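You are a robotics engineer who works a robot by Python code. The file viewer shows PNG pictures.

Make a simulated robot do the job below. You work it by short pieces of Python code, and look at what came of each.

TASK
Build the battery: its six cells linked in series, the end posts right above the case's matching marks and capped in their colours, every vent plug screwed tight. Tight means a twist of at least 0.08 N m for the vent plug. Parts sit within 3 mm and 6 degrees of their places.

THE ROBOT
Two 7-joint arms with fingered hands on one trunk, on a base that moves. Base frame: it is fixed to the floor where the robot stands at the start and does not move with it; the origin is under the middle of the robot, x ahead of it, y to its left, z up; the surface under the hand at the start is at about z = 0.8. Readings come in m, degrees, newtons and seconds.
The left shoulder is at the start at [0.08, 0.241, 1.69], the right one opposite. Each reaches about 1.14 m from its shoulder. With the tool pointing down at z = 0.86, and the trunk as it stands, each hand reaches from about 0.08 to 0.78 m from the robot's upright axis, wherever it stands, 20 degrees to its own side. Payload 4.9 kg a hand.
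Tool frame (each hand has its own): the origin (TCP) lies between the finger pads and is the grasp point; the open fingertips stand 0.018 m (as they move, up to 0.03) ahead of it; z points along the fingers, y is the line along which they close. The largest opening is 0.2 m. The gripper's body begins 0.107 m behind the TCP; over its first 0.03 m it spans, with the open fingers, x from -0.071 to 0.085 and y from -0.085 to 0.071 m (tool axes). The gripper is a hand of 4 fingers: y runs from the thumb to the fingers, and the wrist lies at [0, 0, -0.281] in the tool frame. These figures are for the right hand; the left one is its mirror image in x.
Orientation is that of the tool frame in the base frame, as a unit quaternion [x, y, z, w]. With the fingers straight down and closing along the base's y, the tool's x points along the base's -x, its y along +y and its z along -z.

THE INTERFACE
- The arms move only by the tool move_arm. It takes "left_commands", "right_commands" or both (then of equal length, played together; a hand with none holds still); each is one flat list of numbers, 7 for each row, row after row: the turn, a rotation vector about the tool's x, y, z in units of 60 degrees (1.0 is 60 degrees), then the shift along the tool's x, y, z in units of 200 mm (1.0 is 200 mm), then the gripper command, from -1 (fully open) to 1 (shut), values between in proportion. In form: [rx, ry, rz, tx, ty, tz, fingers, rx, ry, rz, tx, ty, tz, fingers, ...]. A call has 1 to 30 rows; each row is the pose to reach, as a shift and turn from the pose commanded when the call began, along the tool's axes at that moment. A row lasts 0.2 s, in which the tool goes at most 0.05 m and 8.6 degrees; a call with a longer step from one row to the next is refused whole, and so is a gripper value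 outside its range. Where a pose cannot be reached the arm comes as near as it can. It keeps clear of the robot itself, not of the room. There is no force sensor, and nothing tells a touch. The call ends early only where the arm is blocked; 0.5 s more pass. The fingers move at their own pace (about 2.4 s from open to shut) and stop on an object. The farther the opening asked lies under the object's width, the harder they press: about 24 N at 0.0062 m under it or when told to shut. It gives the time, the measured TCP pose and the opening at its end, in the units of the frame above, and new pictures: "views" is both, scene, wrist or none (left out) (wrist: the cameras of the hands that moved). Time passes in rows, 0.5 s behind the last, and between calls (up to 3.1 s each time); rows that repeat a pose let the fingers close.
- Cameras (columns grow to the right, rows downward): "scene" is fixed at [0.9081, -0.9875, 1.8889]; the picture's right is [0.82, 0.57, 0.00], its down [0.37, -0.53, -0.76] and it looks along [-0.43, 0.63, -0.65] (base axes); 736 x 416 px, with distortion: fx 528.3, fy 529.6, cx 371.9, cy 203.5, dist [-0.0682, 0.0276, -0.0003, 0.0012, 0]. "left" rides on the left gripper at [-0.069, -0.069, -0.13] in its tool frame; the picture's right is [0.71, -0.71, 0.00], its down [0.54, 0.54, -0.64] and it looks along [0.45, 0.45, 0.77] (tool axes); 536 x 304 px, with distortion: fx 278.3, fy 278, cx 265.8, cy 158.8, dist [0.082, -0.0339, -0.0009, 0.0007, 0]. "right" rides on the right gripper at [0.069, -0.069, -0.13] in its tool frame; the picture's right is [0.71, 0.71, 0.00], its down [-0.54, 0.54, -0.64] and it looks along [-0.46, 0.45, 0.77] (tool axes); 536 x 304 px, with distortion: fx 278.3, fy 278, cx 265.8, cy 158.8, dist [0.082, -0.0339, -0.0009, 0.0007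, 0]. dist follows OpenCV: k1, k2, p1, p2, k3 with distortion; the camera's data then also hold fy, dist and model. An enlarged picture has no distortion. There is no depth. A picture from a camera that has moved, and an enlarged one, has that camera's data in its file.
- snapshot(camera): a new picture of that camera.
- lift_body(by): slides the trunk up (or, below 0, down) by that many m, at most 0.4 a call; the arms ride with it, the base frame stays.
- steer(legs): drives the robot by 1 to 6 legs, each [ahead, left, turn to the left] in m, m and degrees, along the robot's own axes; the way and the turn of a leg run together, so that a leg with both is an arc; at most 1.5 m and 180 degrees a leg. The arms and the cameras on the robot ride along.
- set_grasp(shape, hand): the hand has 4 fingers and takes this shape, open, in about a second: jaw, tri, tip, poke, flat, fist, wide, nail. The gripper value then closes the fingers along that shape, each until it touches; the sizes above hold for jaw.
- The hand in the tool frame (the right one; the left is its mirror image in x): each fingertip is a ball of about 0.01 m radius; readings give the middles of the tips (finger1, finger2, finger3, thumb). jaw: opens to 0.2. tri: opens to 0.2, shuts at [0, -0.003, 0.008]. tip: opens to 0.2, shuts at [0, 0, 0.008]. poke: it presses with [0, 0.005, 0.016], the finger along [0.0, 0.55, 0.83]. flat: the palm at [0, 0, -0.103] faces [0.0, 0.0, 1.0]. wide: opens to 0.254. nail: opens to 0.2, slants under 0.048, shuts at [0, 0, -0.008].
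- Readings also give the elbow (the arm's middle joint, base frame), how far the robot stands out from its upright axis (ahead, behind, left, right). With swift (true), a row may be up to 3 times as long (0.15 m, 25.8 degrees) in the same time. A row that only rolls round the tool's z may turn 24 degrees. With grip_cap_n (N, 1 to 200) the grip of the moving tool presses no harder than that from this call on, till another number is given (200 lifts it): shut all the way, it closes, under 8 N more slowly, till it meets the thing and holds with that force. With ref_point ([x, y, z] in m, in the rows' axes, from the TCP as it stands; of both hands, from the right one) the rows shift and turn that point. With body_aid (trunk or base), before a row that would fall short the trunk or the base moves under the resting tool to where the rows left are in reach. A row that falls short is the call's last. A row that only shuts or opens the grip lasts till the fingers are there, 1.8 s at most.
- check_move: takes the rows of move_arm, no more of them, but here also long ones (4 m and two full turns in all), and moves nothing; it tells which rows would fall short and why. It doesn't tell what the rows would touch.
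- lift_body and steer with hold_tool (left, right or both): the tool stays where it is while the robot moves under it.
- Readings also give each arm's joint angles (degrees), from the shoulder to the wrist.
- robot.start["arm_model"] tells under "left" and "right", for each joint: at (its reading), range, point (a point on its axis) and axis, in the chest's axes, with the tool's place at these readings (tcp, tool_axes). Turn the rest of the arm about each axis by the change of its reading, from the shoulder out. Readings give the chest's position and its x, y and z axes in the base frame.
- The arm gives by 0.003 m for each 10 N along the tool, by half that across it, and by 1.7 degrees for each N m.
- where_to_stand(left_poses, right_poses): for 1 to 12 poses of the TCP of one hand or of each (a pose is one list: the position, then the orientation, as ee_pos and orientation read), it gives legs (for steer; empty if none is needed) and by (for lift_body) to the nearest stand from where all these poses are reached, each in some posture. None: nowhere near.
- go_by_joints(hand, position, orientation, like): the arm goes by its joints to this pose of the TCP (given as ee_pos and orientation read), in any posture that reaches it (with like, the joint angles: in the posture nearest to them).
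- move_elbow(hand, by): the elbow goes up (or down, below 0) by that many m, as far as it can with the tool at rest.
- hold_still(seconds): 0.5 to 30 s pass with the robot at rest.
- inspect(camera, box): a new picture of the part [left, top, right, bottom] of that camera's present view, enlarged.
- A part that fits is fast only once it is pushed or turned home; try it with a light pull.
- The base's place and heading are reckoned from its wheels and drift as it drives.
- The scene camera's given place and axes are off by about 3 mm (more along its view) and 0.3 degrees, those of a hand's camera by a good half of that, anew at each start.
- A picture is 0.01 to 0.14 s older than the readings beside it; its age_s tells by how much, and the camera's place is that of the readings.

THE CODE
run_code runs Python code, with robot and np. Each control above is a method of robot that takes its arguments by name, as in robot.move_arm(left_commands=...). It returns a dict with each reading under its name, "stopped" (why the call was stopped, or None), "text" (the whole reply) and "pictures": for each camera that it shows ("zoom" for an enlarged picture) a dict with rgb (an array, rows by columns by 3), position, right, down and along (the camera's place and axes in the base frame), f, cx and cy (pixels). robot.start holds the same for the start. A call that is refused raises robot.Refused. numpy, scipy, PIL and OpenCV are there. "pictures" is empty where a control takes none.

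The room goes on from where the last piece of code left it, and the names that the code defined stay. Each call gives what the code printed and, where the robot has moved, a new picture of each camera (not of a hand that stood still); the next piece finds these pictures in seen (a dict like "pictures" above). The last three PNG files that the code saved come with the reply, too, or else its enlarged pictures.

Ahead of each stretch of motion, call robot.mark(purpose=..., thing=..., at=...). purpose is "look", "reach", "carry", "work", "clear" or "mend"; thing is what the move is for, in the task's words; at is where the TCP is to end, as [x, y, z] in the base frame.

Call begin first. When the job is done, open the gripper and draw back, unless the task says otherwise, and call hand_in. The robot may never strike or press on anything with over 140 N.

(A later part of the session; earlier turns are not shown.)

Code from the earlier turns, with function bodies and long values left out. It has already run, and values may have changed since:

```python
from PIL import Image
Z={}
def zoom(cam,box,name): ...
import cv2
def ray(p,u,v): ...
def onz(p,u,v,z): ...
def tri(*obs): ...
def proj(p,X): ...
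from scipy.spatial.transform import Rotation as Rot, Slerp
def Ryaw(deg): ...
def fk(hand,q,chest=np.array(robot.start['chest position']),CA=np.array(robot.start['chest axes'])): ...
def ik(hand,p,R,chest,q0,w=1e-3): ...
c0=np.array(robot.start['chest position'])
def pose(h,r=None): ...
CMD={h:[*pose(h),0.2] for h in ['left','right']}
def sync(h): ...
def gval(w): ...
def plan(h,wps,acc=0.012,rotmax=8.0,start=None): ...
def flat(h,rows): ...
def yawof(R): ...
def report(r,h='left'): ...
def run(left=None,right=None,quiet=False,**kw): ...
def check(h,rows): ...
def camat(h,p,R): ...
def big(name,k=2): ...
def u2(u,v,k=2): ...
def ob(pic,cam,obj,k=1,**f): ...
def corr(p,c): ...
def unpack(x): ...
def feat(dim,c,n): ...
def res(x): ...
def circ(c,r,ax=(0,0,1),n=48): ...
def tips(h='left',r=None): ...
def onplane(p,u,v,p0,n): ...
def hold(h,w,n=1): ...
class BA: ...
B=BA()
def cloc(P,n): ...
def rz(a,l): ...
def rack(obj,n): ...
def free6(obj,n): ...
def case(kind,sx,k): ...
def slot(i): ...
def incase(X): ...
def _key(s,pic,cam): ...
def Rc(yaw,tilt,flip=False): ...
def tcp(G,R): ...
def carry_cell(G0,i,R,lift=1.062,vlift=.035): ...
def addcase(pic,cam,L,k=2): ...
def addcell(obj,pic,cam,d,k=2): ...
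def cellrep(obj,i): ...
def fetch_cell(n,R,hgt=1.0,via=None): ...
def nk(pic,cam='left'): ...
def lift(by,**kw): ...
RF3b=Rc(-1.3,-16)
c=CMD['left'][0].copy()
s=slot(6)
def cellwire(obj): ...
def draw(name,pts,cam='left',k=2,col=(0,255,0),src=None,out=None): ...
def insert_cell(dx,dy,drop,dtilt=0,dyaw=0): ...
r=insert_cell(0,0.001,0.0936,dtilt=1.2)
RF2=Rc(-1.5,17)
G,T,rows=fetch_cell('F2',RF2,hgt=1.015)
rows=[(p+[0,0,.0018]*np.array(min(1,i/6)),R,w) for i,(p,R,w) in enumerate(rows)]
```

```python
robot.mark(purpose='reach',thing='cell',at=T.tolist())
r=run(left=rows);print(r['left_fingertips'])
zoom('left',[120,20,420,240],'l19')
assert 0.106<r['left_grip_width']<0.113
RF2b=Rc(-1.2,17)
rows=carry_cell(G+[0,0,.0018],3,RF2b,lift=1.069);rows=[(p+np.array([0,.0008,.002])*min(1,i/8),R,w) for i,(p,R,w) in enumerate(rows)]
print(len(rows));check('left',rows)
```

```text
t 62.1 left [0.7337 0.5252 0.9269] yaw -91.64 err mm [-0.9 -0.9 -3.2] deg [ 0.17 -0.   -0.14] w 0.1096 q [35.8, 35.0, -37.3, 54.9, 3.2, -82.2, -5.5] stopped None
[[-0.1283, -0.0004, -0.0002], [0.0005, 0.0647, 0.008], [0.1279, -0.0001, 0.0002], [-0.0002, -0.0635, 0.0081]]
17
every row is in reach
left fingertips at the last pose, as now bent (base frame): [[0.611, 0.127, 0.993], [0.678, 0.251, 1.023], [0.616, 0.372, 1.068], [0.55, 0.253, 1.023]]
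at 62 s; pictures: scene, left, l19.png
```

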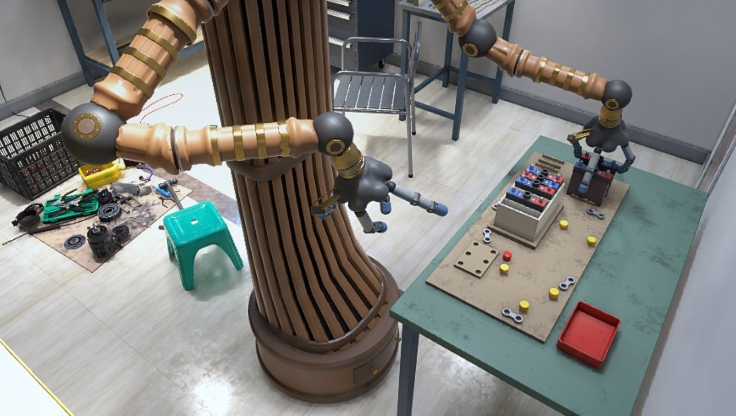

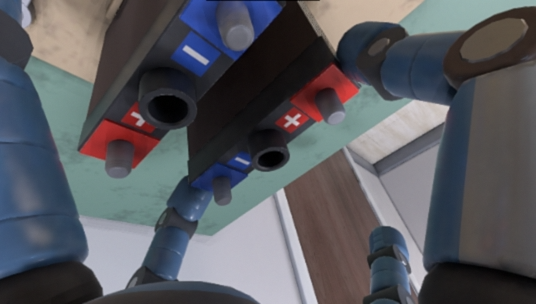

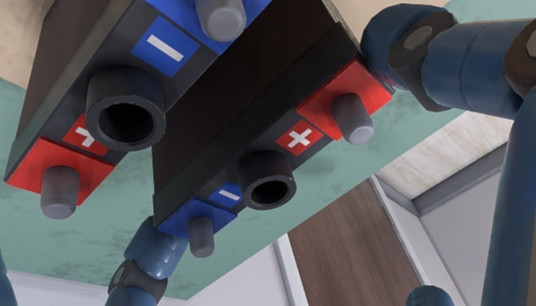

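```python
robot.mark(purpose='carry',thing='cell',at=tcp([*slot(3)[:2],.926],RF2b).tolist())
r=run(left=rows);print(r['left_fingertips'])
zoom('left',[100,0,440,200],'l20');big('l20')
zoom('scene',[485,145,575,225],'s22');big('s22')
```

```text
t 67.0 left [0.6144 0.2484 1.0315] yaw -91.15 err mm [ 0.9 -2.5 -2.2] deg [0.09 0.01 0.05] w 0.1106 q [-17.1, 12.1, 10.8, 98.6, -20.5, -110.8, -1.7] stopped None
[[-0.1142, -0.0003, 0.0069], [0.0012, 0.0641, 0.0077], [0.1148, -0.0005, 0.0067], [0.0003, -0.0643, 0.0074]]
at 67 s; pictures: scene, left, l20.png, s22.png
```

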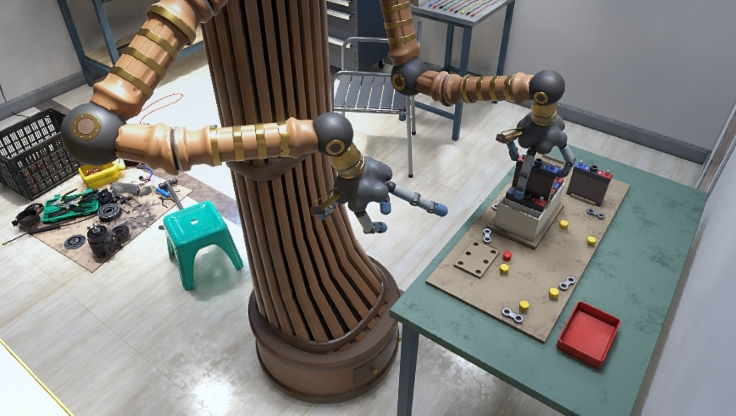

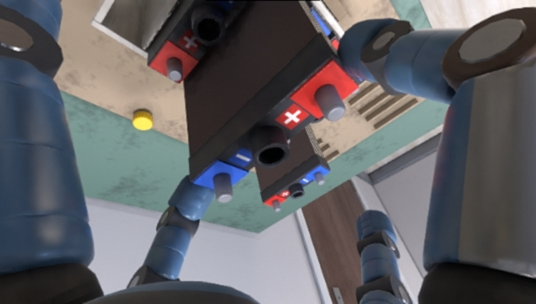

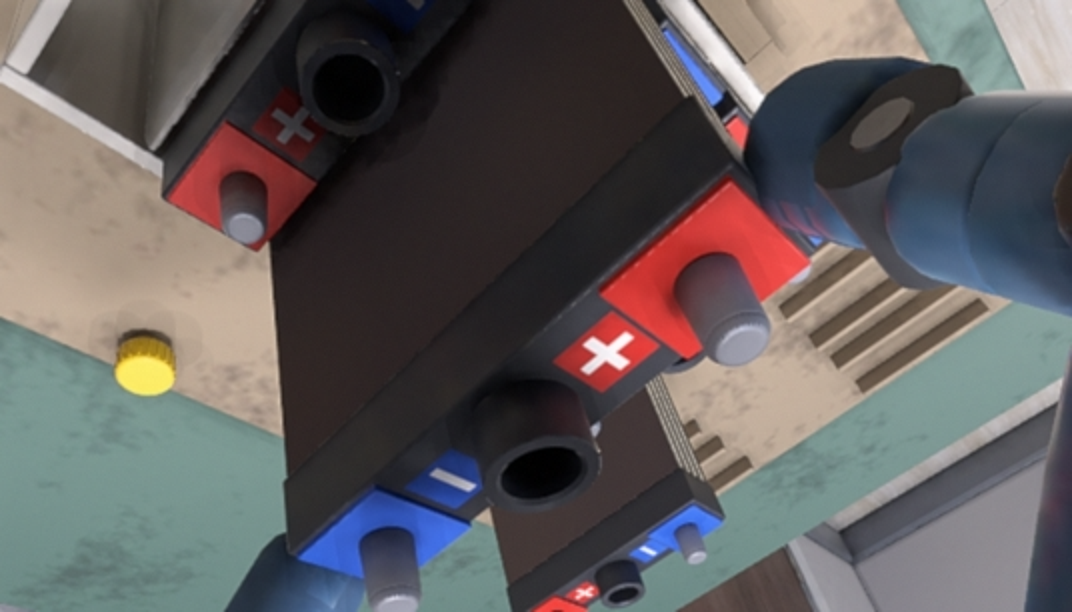

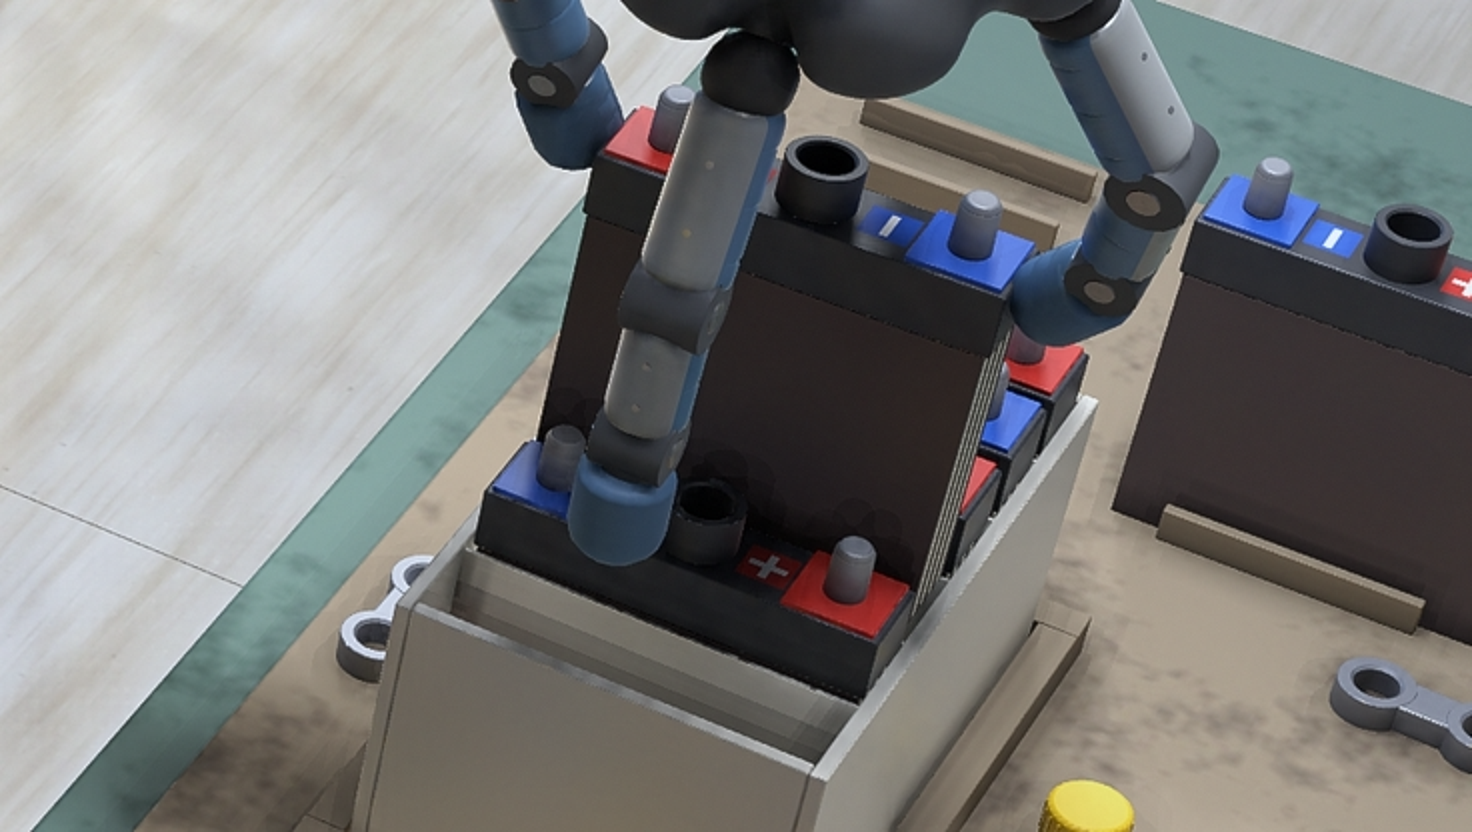

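```python
def addline(pic,cam,fa,fb,pts,k=2):
    def e(P):
        a,b=proj(B.cam(pic,cam,P),np.array([fa(P),fb(P)]));d=(b-a)/np.linalg.norm(b-a)
        return np.array([ (lambda w:d[0]*w[1]-d[1]*w[0])(np.array(u2(u,v,k))-a) for u,v in pts])/0.8
    B.extra.append(e)
def vedge(obj,sx,sy):
    top=lambda P: P[obj][:3]+Rot.from_rotvec(P[obj][3:5].tolist()+[0]).apply(rz(P[obj][5],[sx*P['cdim'][4],sy*P['cdim'][5],0]))
    return top,free6(obj,(sx,sy))
addcase('l20','left',[('i',1,-1,24,76),('p',1,-2,151,151)])
addcell('C2','l20','left',dict(red=(243,227),neck=(350,88),plus=(292,124)))
for n,(u,v) in dict(blue=(697,558),neck=(622,593)).items(): B.add('l20','left',rack('F1',n),u,v,2)
B.par('H6',[.614,.252,1.03,0,0,3.12],[1,1,1,.03,.01,1])
addcell('H6','l20','left',{'red':(741,345),'neck':(543,474),'plus':(608,352),'minus':(452,481)})
addcell('H6','s22','scene',{'red':(677,96),'blue':(983,201),'neck':(827,158),'minus':(890,225)})
addline('l20','left',*vedge('H6',-1,1),[(270,248),(285,470)]);addline('l20','left',*vedge('H6',1,1),[(623,2),(684,94)])
B.solve(free=['H6',nk('l20')]);cellrep('H6',3)
zoom('scene',[525,180,565,215],'s23');draw('s23',cellwire('H6'),'scene');draw('l20',cellwire('H6'));
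```

```text
rms 1.1636708419500064 bad [('s1', 'caseo-11', np.float64(4.2)), ('l18', 'casep11', np.float64(4.4))]
H6 top [  0.5  -1.2 115.4] bottom [ 0.9 -2.6  4. ] tilt [-0.76 -0.15] yaw 0.33
at 67 s; pictures: s23.png, l20.png
```

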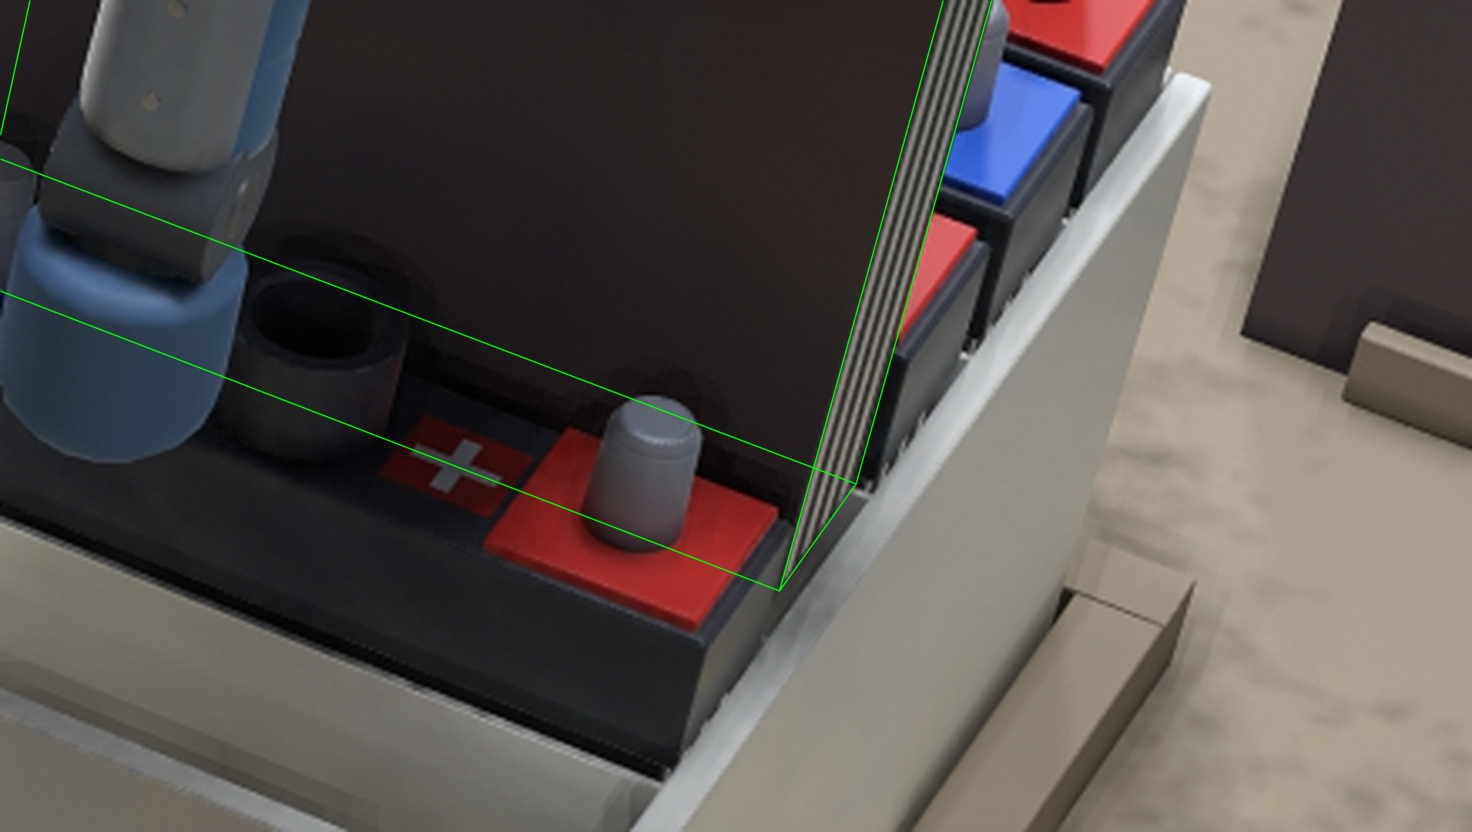

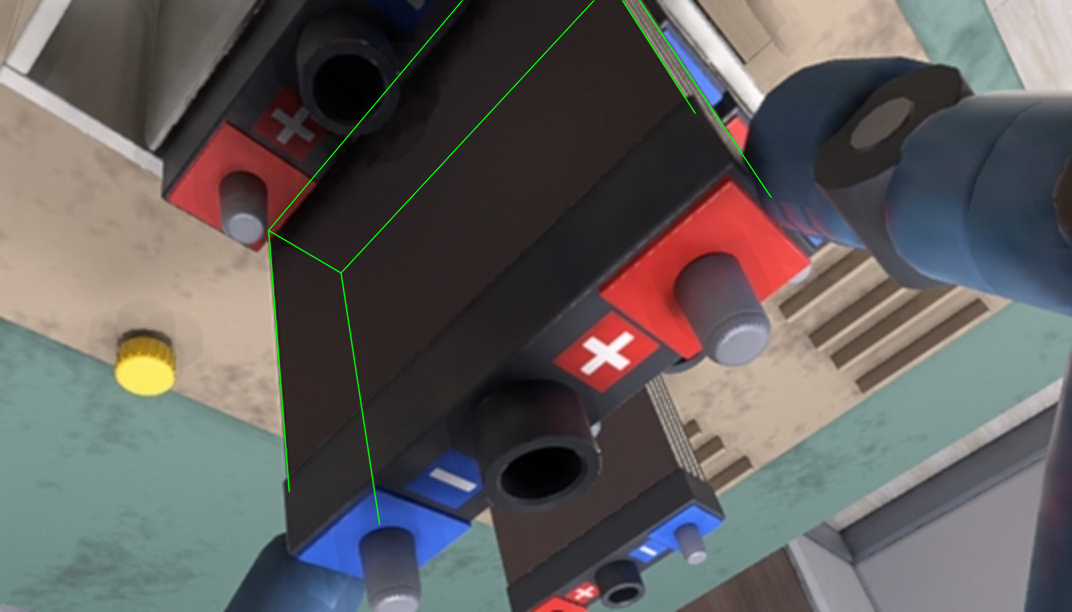

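```python
r=insert_cell(-0.0006,0.0012,0.0966,dtilt=0.7,dyaw=-0.3)
zoom('scene',[485,145,575,225],'s24')
assert abs(pose('left')[0][2]-0.9355)<0.003
RF1=Rc(-1.3,-16,True);G=np.r_[B.P['F1'][:2],B.P['ztop'][0]-.006];T=tcp(G,RF1)+[0.0003,0.001,0.003];c=CMD['left'][0].copy()
mid=(c+T)/2
rows=plan('left',[dict(p=c+[0,0,.004],w=.126,v=.006,b=0),dict(p=[c[0],c[1],1.005],v=.035,b=.02),dict(p=[mid[0],mid[1],1.02],R=Ryaw(-1.3),b=.0),dict(p=[T[0],T[1],0.99],R=RF1,b=.02),dict(p=T+[0,0,.035],v=.03)],rotmax=8.5)
print(len(rows));check('left',rows+[(T,RF1,.126)])
```

```text
t 69.5 left [0.6129 0.2495 0.9354] yaw -91.55 err mm [-0.  -2.6  0.4] deg [ 0.04  0.06 -0.05] w 0.1099 q [-17.0, 10.0, 10.4, 87.5, -19.6, -98.3, 2.5] stopped None
28
left hand would fall short: row 27, 28, 29 (row 27: joint 7 at its end (1 is at the shoulder); short by 0.001 m and 11.0 degrees; another posture of the arm reaches the last pose; with body_aid the robot looks for a place from which the rows are in reach)
left fingertips at the last pose, as now bent (base frame): [[0.736, 0.577, 0.89], [0.669, 0.468, 0.921], [0.731, 0.356, 0.954], [0.798, 0.465, 0.921]]
at 69 s; pictures: scene, left, s24.png
```

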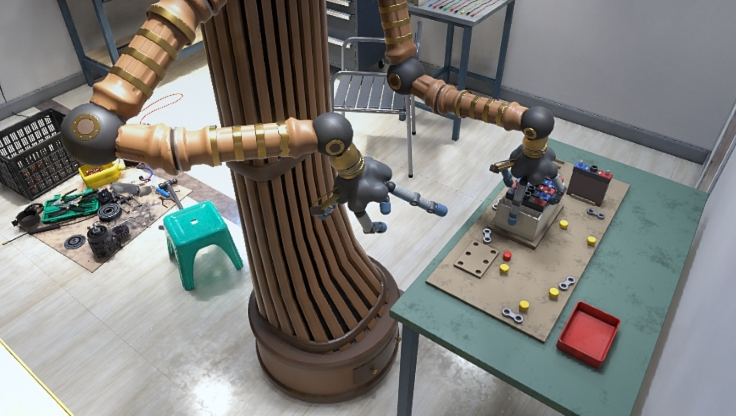

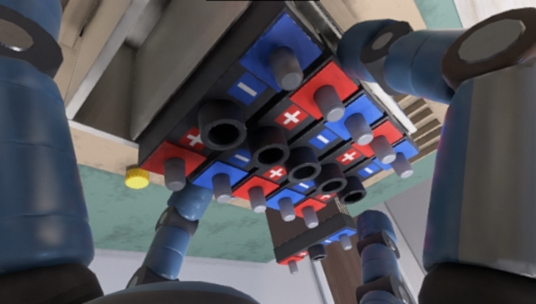

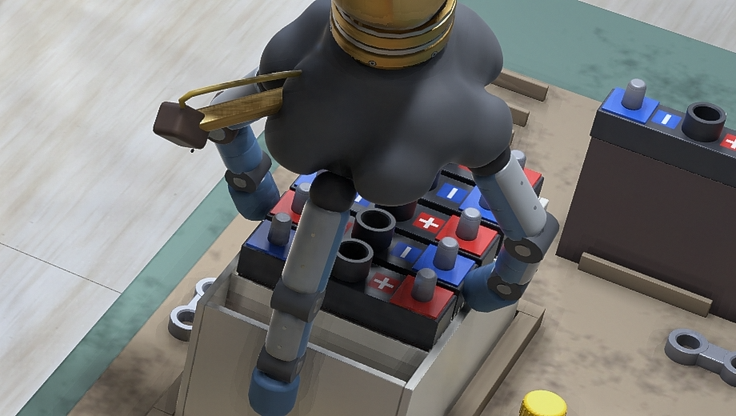

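```python
def path_flip(tilt,zmid,frac,midtilt):
    R=Rc(-1.3,tilt,True);T=tcp(G,R)+[0.0003,0.001,0.003];mid=c+(T-c)*frac
    return R,T,plan('left',[dict(p=c+[0,0,.004],w=.126,v=.006,b=0),dict(p=[c[0],c[1],1.005],v=.035,b=.02),dict(p=[mid[0],mid[1],zmid],R=Rot.from_euler('x',midtilt,degrees=True)*Ryaw(-1.3),b=.0),dict(p=[T[0],T[1],0.99],R=R,b=.02),dict(p=T+[0,0,.035],v=.03)],rotmax=8.5)
for args in [(-16,1.02,.1,0),(-16,1.02,.9,0),(-14,1.02,.5,0),(-16,1.02,.3,15),(-16,1.02,.5,-10)]:
    R,T,rows=path_flip(*args);print(args,len(rows));check('left',rows+[(T,R,.126)])
for q1 in [20,27,34,41,48]:
    q,e=ik('left',T,R,c0+[0,0,-.065],np.array([q1,45,(25-q1)*2.5,30,20,-80,160.]),w=1e-2);print(q.round(0),round(e,2))
```

```text
(-16, 1.02, 0.1, 0) 28
left hand would fall short: row 27, 28, 29 (row 27: joint 7 at its end (1 is at the shoulder); short by 0.0 m and 11.0 degrees; another posture of the arm reaches the last pose; with body_aid the robot looks for a place from which the rows are in reach)
left fingertips at the last pose, as now bent (base frame): [[0.736, 0.577, 0.89], [0.669, 0.468, 0.921], [0.731, 0.356, 0.954], [0.798, 0.465, 0.921]]
(-16, 1.02, 0.9, 0) 28
left hand would fall short: row 27, 28, 29 (row 27: joint 7 at its end (1 is at the shoulder); short by 0.0 m and 11.0 degrees; another posture of the arm reaches the last pose; with body_aid the robot looks for a place from which the rows are in reach)
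left fingertips at the last pose, as now bent (base frame): [[0.736, 0.577, 0.89], [0.669, 0.468, 0.921], [0.731, 0.356, 0.954], [0.798, 0.465, 0.921]]
(-14, 1.02, 0.5, 0) 28
left hand would fall short: row 27, 28, 29 (row 27: joint 7 at its end (1 is at the shoulder); short by 0.001 m and 8.0 degrees; another posture of the arm reaches the last pose; with body_aid the robot looks for a place from which the rows are in reach)
left fingertips at the last pose, as now bent (base frame): [[0.736, 0.578, 0.894], [0.669, 0.468, 0.921], [0.731, 0.355, 0.95], [0.798, 0.465, 0.921]]
(-16, 1.02, 0.3, 15) 29
left hand would fall short: row 28, 29, 30 (row 28: joint 7 at its end (1 is at the shoulder); short by 0.001 m and 11.0 degrees; another posture of the arm reaches the last pose; with body_aid the robot looks for a place from which the rows are in reach)
left fingertips at the last pose, as now bent (base frame): [[0.736, 0.577, 0.89], [0.669, 0.468, 0.921], [0.731, 0.356, 0.954], [0.798, 0.465, 0.921]]
(-16, 1.02, 0.5, -10) 29
left hand would fall short: row 28, 29, 30 (row 28: joint 7 at its end (1 is at the shoulder); short by 0.001 m and 11.0 degrees; another posture of the arm reaches the last pose; with body_aid the robot looks for a place from which the rows are in reach)
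left fingertips at the last pose, as now bent (base frame): [[0.736, 0.577, 0.89], [0.669, 0.468, 0.921], [0.731, 0.356, 0.954], [0.798, 0.465, 0.921]]
[ 23.  41.   5.  38.  11. -87. 151.] 0.0
[ 28.  41.  -7.  38.  19. -86. 154.] 0.0
[ 32.  42. -19.  38.  28. -85. 157.] 0.0
[ 36.  43. -31.  38.  36. -83. 159.] 0.0
[ 39.  45. -42.  38.  44. -81. 162.] 0.0
at 69 s; pictures: scene
```

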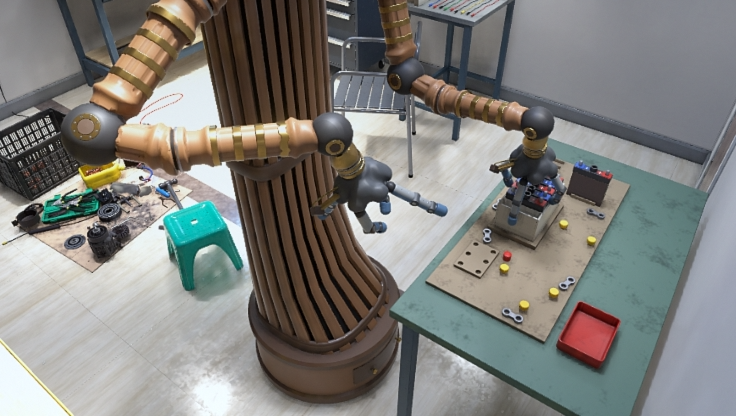

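```python
def flat(h,rows):
    p0,R0,_=CMD[h];out=[];prev=np.zeros(3)
    for p,R,w in rows:
        v=(R0.inv()*R).as_rotvec();a=np.linalg.norm(v)
        if a>1e-6: v=min([v*(a+2*np.pi*k)/a for k in (-1,0,1)],key=lambda x:np.linalg.norm(x-prev))
        prev=v
        out+=list(v/np.radians(60))+list(R0.inv().apply(p-p0)/0.2)+[gval(w)]
    return [float(x) for x in out]
RF1,T,rows=path_flip(-16,1.02,.5,0);check('left',rows+[(T,RF1,.126)])
print(np.array(flat('left',rows)).reshape(-1,7)[-6:])
```

```text
every row is in reach
left fingertips at the last pose, as now bent (base frame): [[0.736, 0.577, 0.89], [0.669, 0.468, 0.921], [0.731, 0.356, 0.954], [0.798, 0.465, 0.921]]
[[ 0.6703 -0.0899 -2.4939  1.0002  0.4932 -0.0139 -0.26  ]
 [ 0.7341 -0.063  -2.6205  1.0449  0.5199  0.015  -0.26  ]
 [ 0.7997 -0.0338 -2.7453  1.0894  0.5465  0.0437 -0.26  ]
 [ 0.8545 -0.0081 -2.8456  1.1169  0.5644  0.0709 -0.26  ]
 [ 0.8706 -0.0003 -2.8744  1.115   0.5743  0.1391 -0.26  ]
 [ 0.8706 -0.0003 -2.8744  1.0999  0.5743  0.1864 -0.26  ]]
at 69 s; pictures: scene
```

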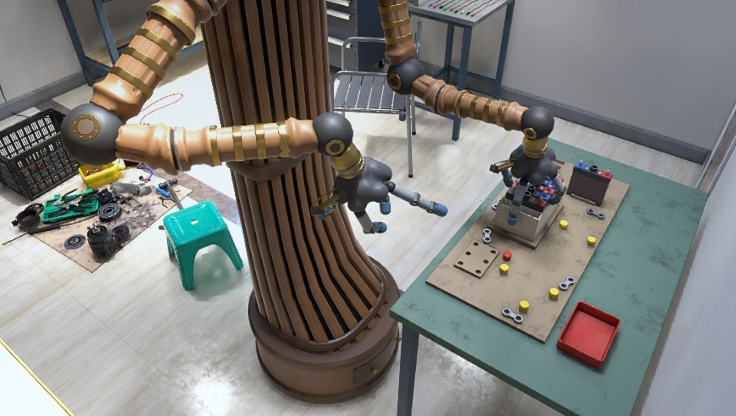

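```python
robot.mark(purpose='reach',thing='cell',at=T.tolist())
r=run(left=rows);print(r['left_fingertips'])
zoom('left',[120,0,420,220],'l21');big('l21')
zoom('scene',[485,145,575,225],'s25');big('s25')
```

```text
t 75.6 left [0.7351 0.4683 0.9652] yaw 88.60 err mm [ 1.6 -1.6 -1.2] deg [ 0.15  0.05 -0.1 ] w 0.1265 q [3.8, 45.7, 53.7, 48.6, -24.0, -92.6, 136.5] stopped None
[[-0.1463, 0.0, -0.013], [0.0, 0.0726, 0.0093], [0.1443, 0.0, -0.0116], [-0.0005, -0.0733, 0.0076]]
at 76 s; pictures: scene, left, l21.png, s25.png
```

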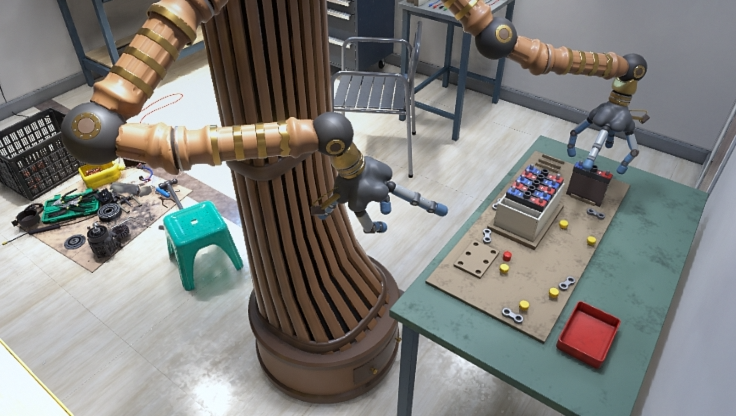

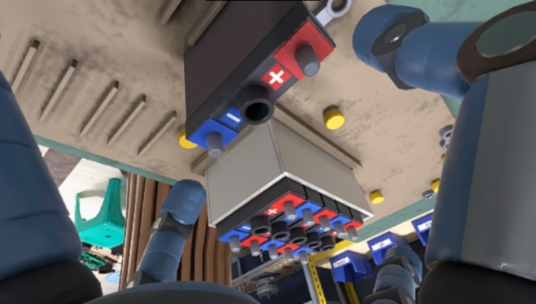

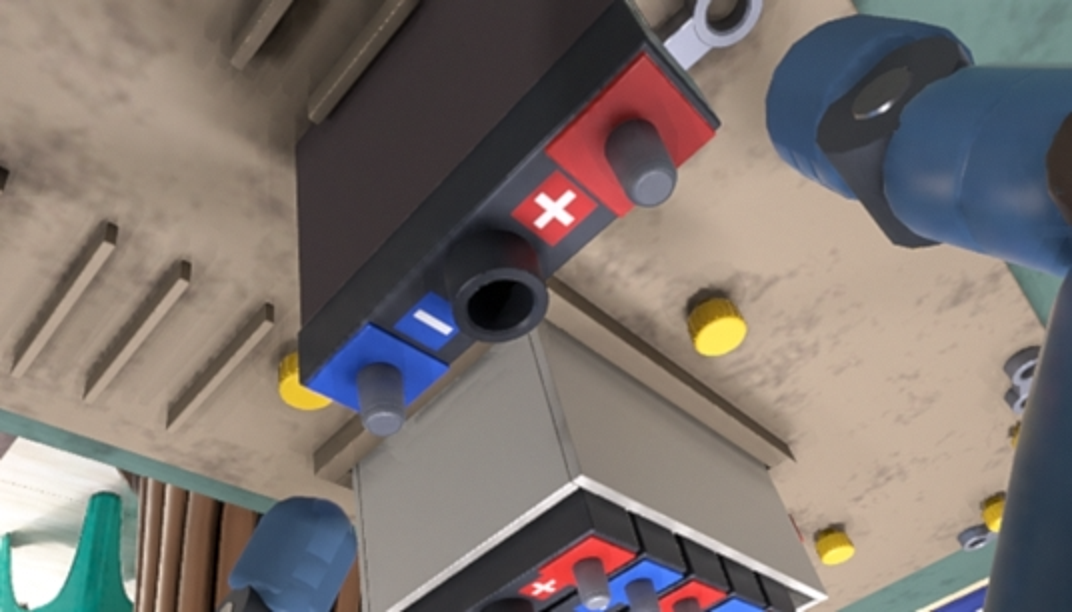

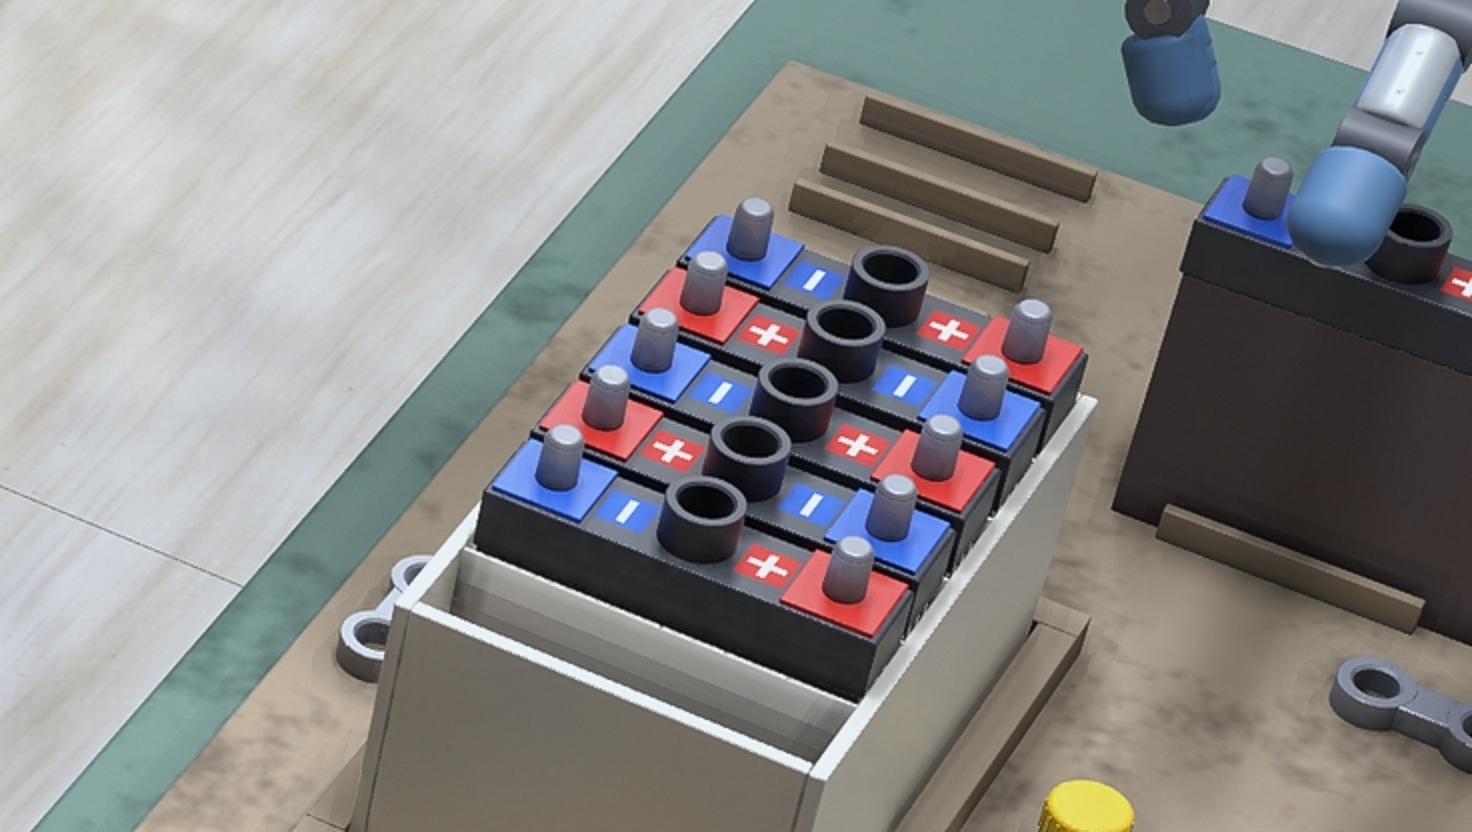

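```python
for n,(u,v) in {'blue':(383,421),'neck':(500,305),'red':(653,187),'plus':(554,208),'minus':(432,322),(-1,1):(296,143)}.items(): B.add('l21','left',rack('F1',n),u,v,2,tag='F1'+str(n))
addcase('l21','left',[('o',1,1,578,476),('o',1,-1,826,595)])
B.par('C3',[.614,.253,.932,0,0,3.12],[1,1,1,.01,.003,1]);B.par('C6',[.616,.352,.932,0,0,-.02],[1,1,1,.01,.003,1])
addcell('C6','s25','scene',dict(blue=(756,207),red=(1033,309),neck=(889,268),plus=(949,328),minus=(815,280)))
addcell('C5','s25','scene',dict(red=(709,261),blue=(990,365),neck=(844,323),plus=(769,335),minus=(905,386)))
addcell('C4','s25','scene',dict(blue=(660,318),red=(943,424),neck=(798,381),plus=(858,443),minus=(721,392)))
addcell('C3','s25','scene',dict(red=(611,376),blue=(898,485),neck=(751,440),plus=(672,452),minus=(812,505)))
addcell('C2','s25','scene',dict(blue=(565,434),red=(854,546),neck=(706,500),plus=(767,567),minus=(628,512)))
addcell('C6','l21','left',dict(red=(596,600),plus=(544,588)))
for n in ['C2','C3','C4','C5','C6']: B.extra.append(lambda P,n=n:(P[n][2]-P['case'][3]-0.0188)/0.0003)
B.solve();B.show('left','scene','case','ztop','F1',nk('l21'))
for i in range(2,7): cellrep('C%d'%i,i)
```

```text
rms 1.130726711146778 bad [('s1', 'caseo-11', np.float64(4.4)), ('l18', 'casep11', np.float64(4.1))]
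left [ 0.0011  0.0013  0.003  -0.0024  0.0016  0.002 ] +- [0.0005 0.0008 0.0009 0.0012 0.0014 0.0014]
scene [-0.      0.0018 -0.0004  0.0025 -0.0022  0.002 ] +- [0.0019 0.0018 0.0029 0.0011 0.0012 0.0012]
case [ 0.6139  0.269  -0.0222  0.9127] +- [0.0004 0.0005 0.0016 0.0011]
ztop [0.9251] +- [0.0011]
F1 [ 0.7334  0.4666 -0.0274] +- [0.0004 0.0005 0.0041]
n_left[0.8055 0.568  1.069 ] [-0.0001  0.0003 -0.0004 -0.0012  0.0008 -0.0011] +- [0.0007 0.0006 0.0007 0.0016 0.0016 0.0017]
C2 top [-0.2  0.1 18.7] bottom [ -0.4  -0.9 -92.8] tilt [-0.51  0.1 ] yaw 0.39
C3 top [-1.1 -0.5 18.8] bottom [ -1.   -0.6 -92.7] tilt [-0.05 -0.01] yaw 0.09
C4 top [-0.8 -0.2 18.8] bottom [ -0.7  -0.5 -92.7] tilt [-0.13 -0.05] yaw -0.14
C5 top [-0.4  0.4 18.7] bottom [ -0.4   0.4 -92.8] tilt [-0.   -0.01] yaw -0.12
C6 top [-0.1  0.2 18.8] bottom [ -0.1   0.2 -92.7] tilt [ 0. -0.] yaw -0.57
at 76 s; pictures: none, as the robot has not moved
```

```python
G=np.r_[B.P['F1'][:2],B.P['ztop'][0]-.0055];T=tcp(G,RF1)+[-0.0005,0.0012,0.002]
rows=plan('left',[dict(p=T,v=.014)]);rows+=[(T,RF1,0.10)]*2
r=run(left=rows);print(r['left_fingertips'])
zoom('left',[120,20,420,240],'l22')
assert 0.106<r['left_grip_width']<0.113
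def Rz(a): return Rot.from_euler('z',a,degrees=True)
s=slot(1);o=np.array([0,.0018,.002])
Ra,Rb,Rd=Rz(-45)*RF1,Rz(-110)*RF1,Rz(-180)*RF1
rows=plan('left',[dict(p=T+[0,0,.02],v=.014,b=0),dict(p=T+[0,0,.08],v=.04,b=.01),dict(p=tcp([.735,.41,1.07],Ra),R=Ra,b=0.02),dict(p=tcp([.69,.29,1.07],Rb),R=Rb,b=0.02),dict(p=tcp([s[0],s[1],1.062],Rd)+o,R=Rd,b=.008),dict(p=tcp([s[0],s[1],1.024],Rd)+o,v=.018)],rotmax=8.5)
print(len(rows));check('left',rows)
```

```text
t 77.9 left [0.7333 0.4695 0.9265] yaw 88.60 err mm [ 0.3 -0.5 -2.8] deg [ 0.15  0.05 -0.1 ] w 0.1094 q [7.1, 46.1, 53.1, 40.5, -24.4, -86.2, 137.2] stopped None
[[-0.1296, 0.0002, -0.0007], [-0.0001, 0.0649, 0.0079], [0.1278, 0.0003, 0.0013], [0.0002, -0.0652, 0.0077]]
28
every row is in reach
left fingertips at the last pose, as now bent (base frame): [[0.609, 0.06, 0.996], [0.676, 0.185, 1.023], [0.615, 0.308, 1.065], [0.547, 0.188, 1.023]]
at 78 s; pictures: scene, left, l22.png
```

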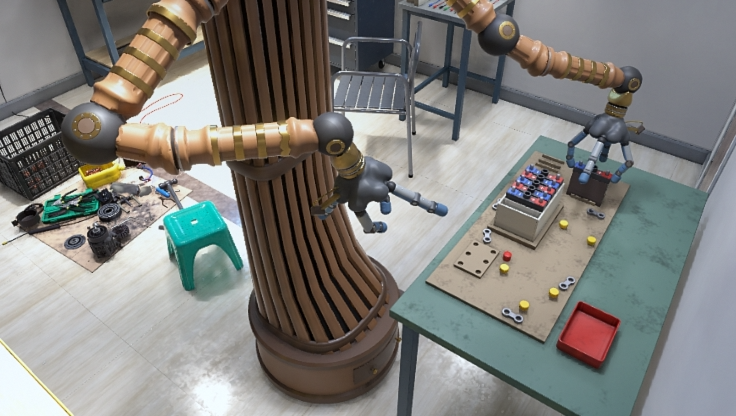

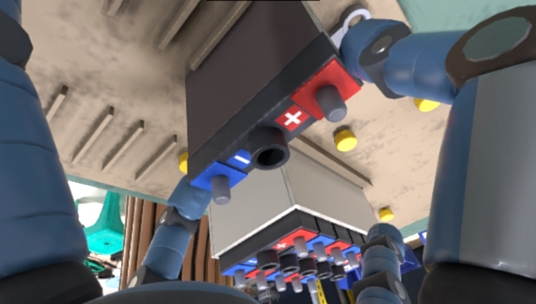

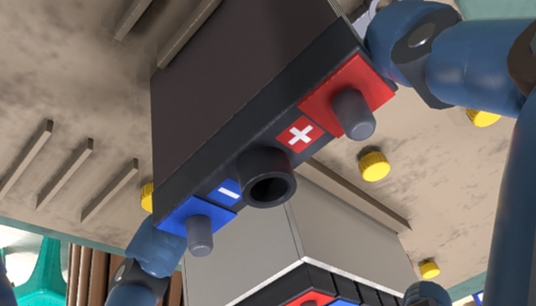

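```python
robot.mark(purpose='carry',thing='cell',at=tcp([*slot(1)[:2],.925],Rd).tolist())
r=run(left=rows);print(r['left_fingertips'])
zoom('left',[100,0,440,200],'l23');big('l23')
zoom('scene',[480,155,570,240],'s26');big('s26')
```

```text
t 83.9 left [0.6109 0.1846 1.0319] yaw -91.13 err mm [-1.1 -1.5 -1.8] deg [0.02 0.08 0.17] w 0.1083 q [-41.4, 14.9, 33.0, 97.5, -25.5, -110.4, -0.7] stopped None
[[-0.1162, 0.0002, 0.0066], [0.0007, 0.0647, 0.0073], [0.1245, 0.0, 0.0041], [-0.0004, -0.0635, 0.007]]
at 84 s; pictures: scene, left, l23.png, s26.png
```

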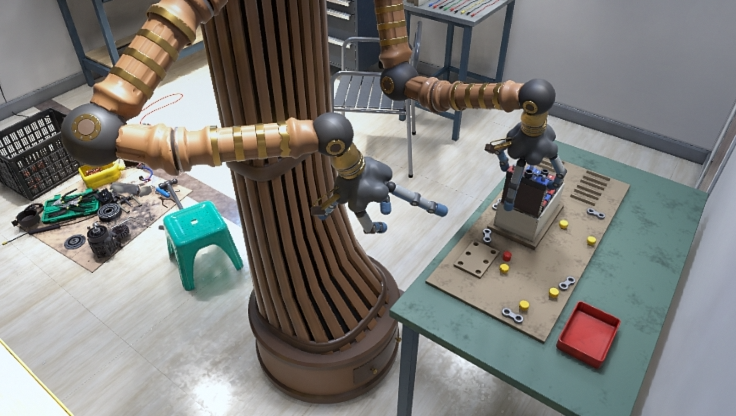

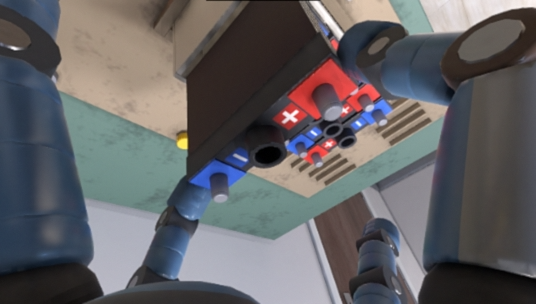

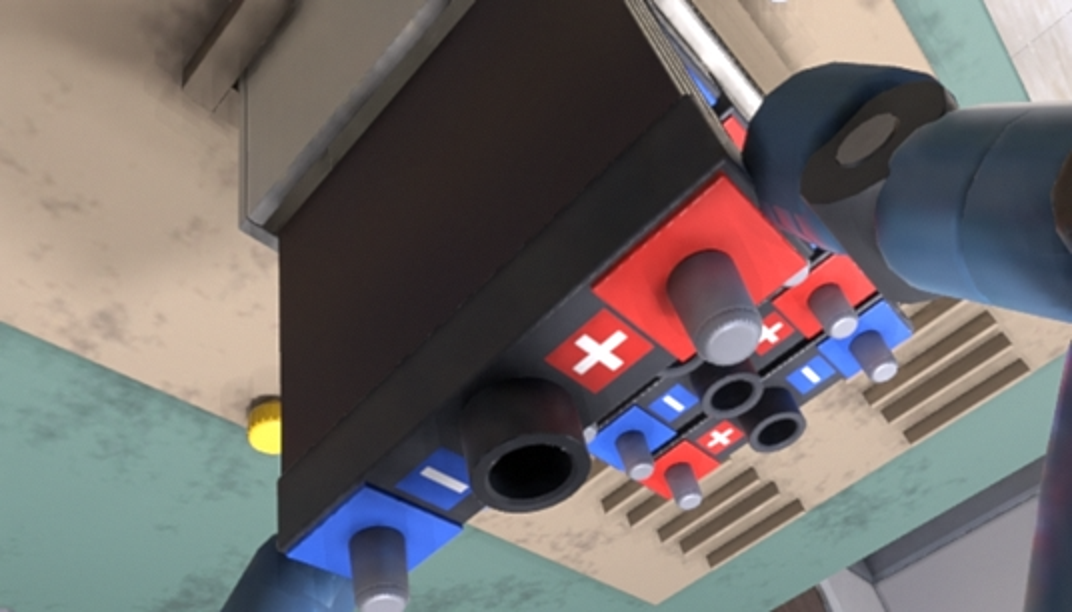

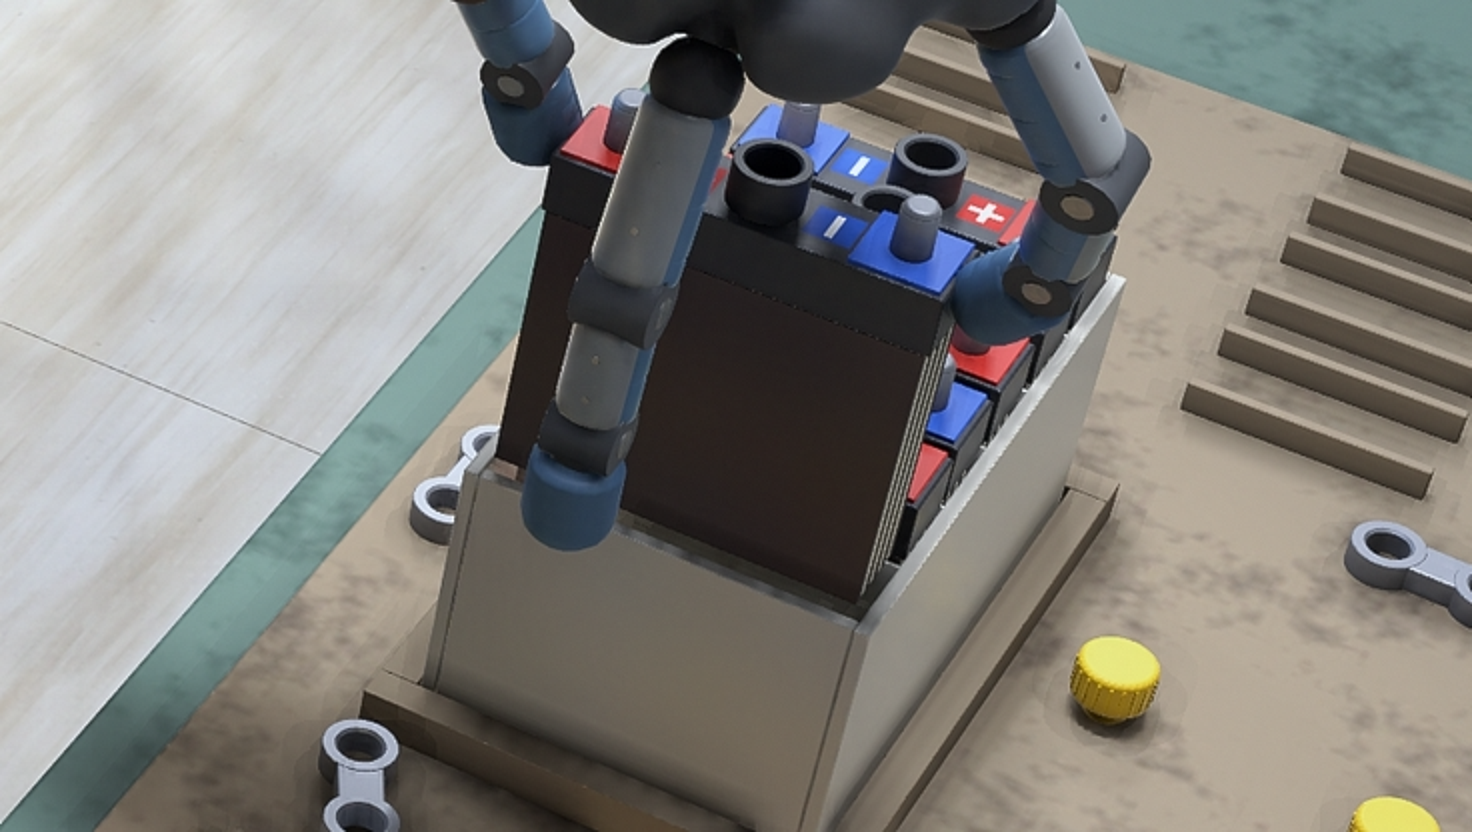

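```python
addcase('l23','left',[('o',1,-1,239,229),('i',1,-1,264,226)])
addcell('C6','l23','left',dict(blue=(884,372),red=(690,501),neck=(777,431),minus=(811,376),plus=(721,437)))
addcell('C5','l23','left',dict(red=(843,327),blue=(642,470),neck=(732,395),minus=(674,403)))
B.par('H7',[.612,.186,1.03,0,0,3.12],[1,1,1,.03,.01,1])
addcell('H7','l23','left',{'red':(731,343),'neck':(531,472),'plus':(599,351),'minus':(444,479),(-1,1):(277,236)})
addcell('H7','s26','scene',{'blue':(921,206),'neck':(773,161),'minus':(835,227),(1,1):(496,457),(-1,1):(859,600)})
addline('l23','left',*vedge('H7',1,1),[(624,2),(682,93)])
B.solve(free=['H7',nk('l23')]);cellrep('H7',1)
```

```text
rms 1.1124717284200156 bad [('s1', 'caseo-11', np.float64(4.4)), ('l18', 'casep11', np.float64(4.1))]
H7 top [ -1.   -0.6 116. ] bottom [-1.2  0.7  4.5] tilt [0.68 0.08] yaw 0.17
at 84 s; pictures: none, as the robot has not moved
```

```python
r=insert_cell(0.0008,0.0003,0.0972,dtilt=-0.5)
zoom('scene',[465,220,525,280],'p1');big('p1')
zoom('scene',[490,275,590,330],'p2');big('p2')
zoom('scene',[550,200,612,252],'p3');big('p3')
```

```text
t 86.1 left [0.613  0.1847 0.9343] yaw -91.25 err mm [ 0.2 -1.7 -0.2] deg [ 0.11 -0.15  0.05] w 0.1082 q [-40.6, 12.9, 32.8, 86.2, -22.6, -98.1, 4.3] stopped None
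at 86 s; pictures: scene, left, p1.png, p2.png, p3.png
```

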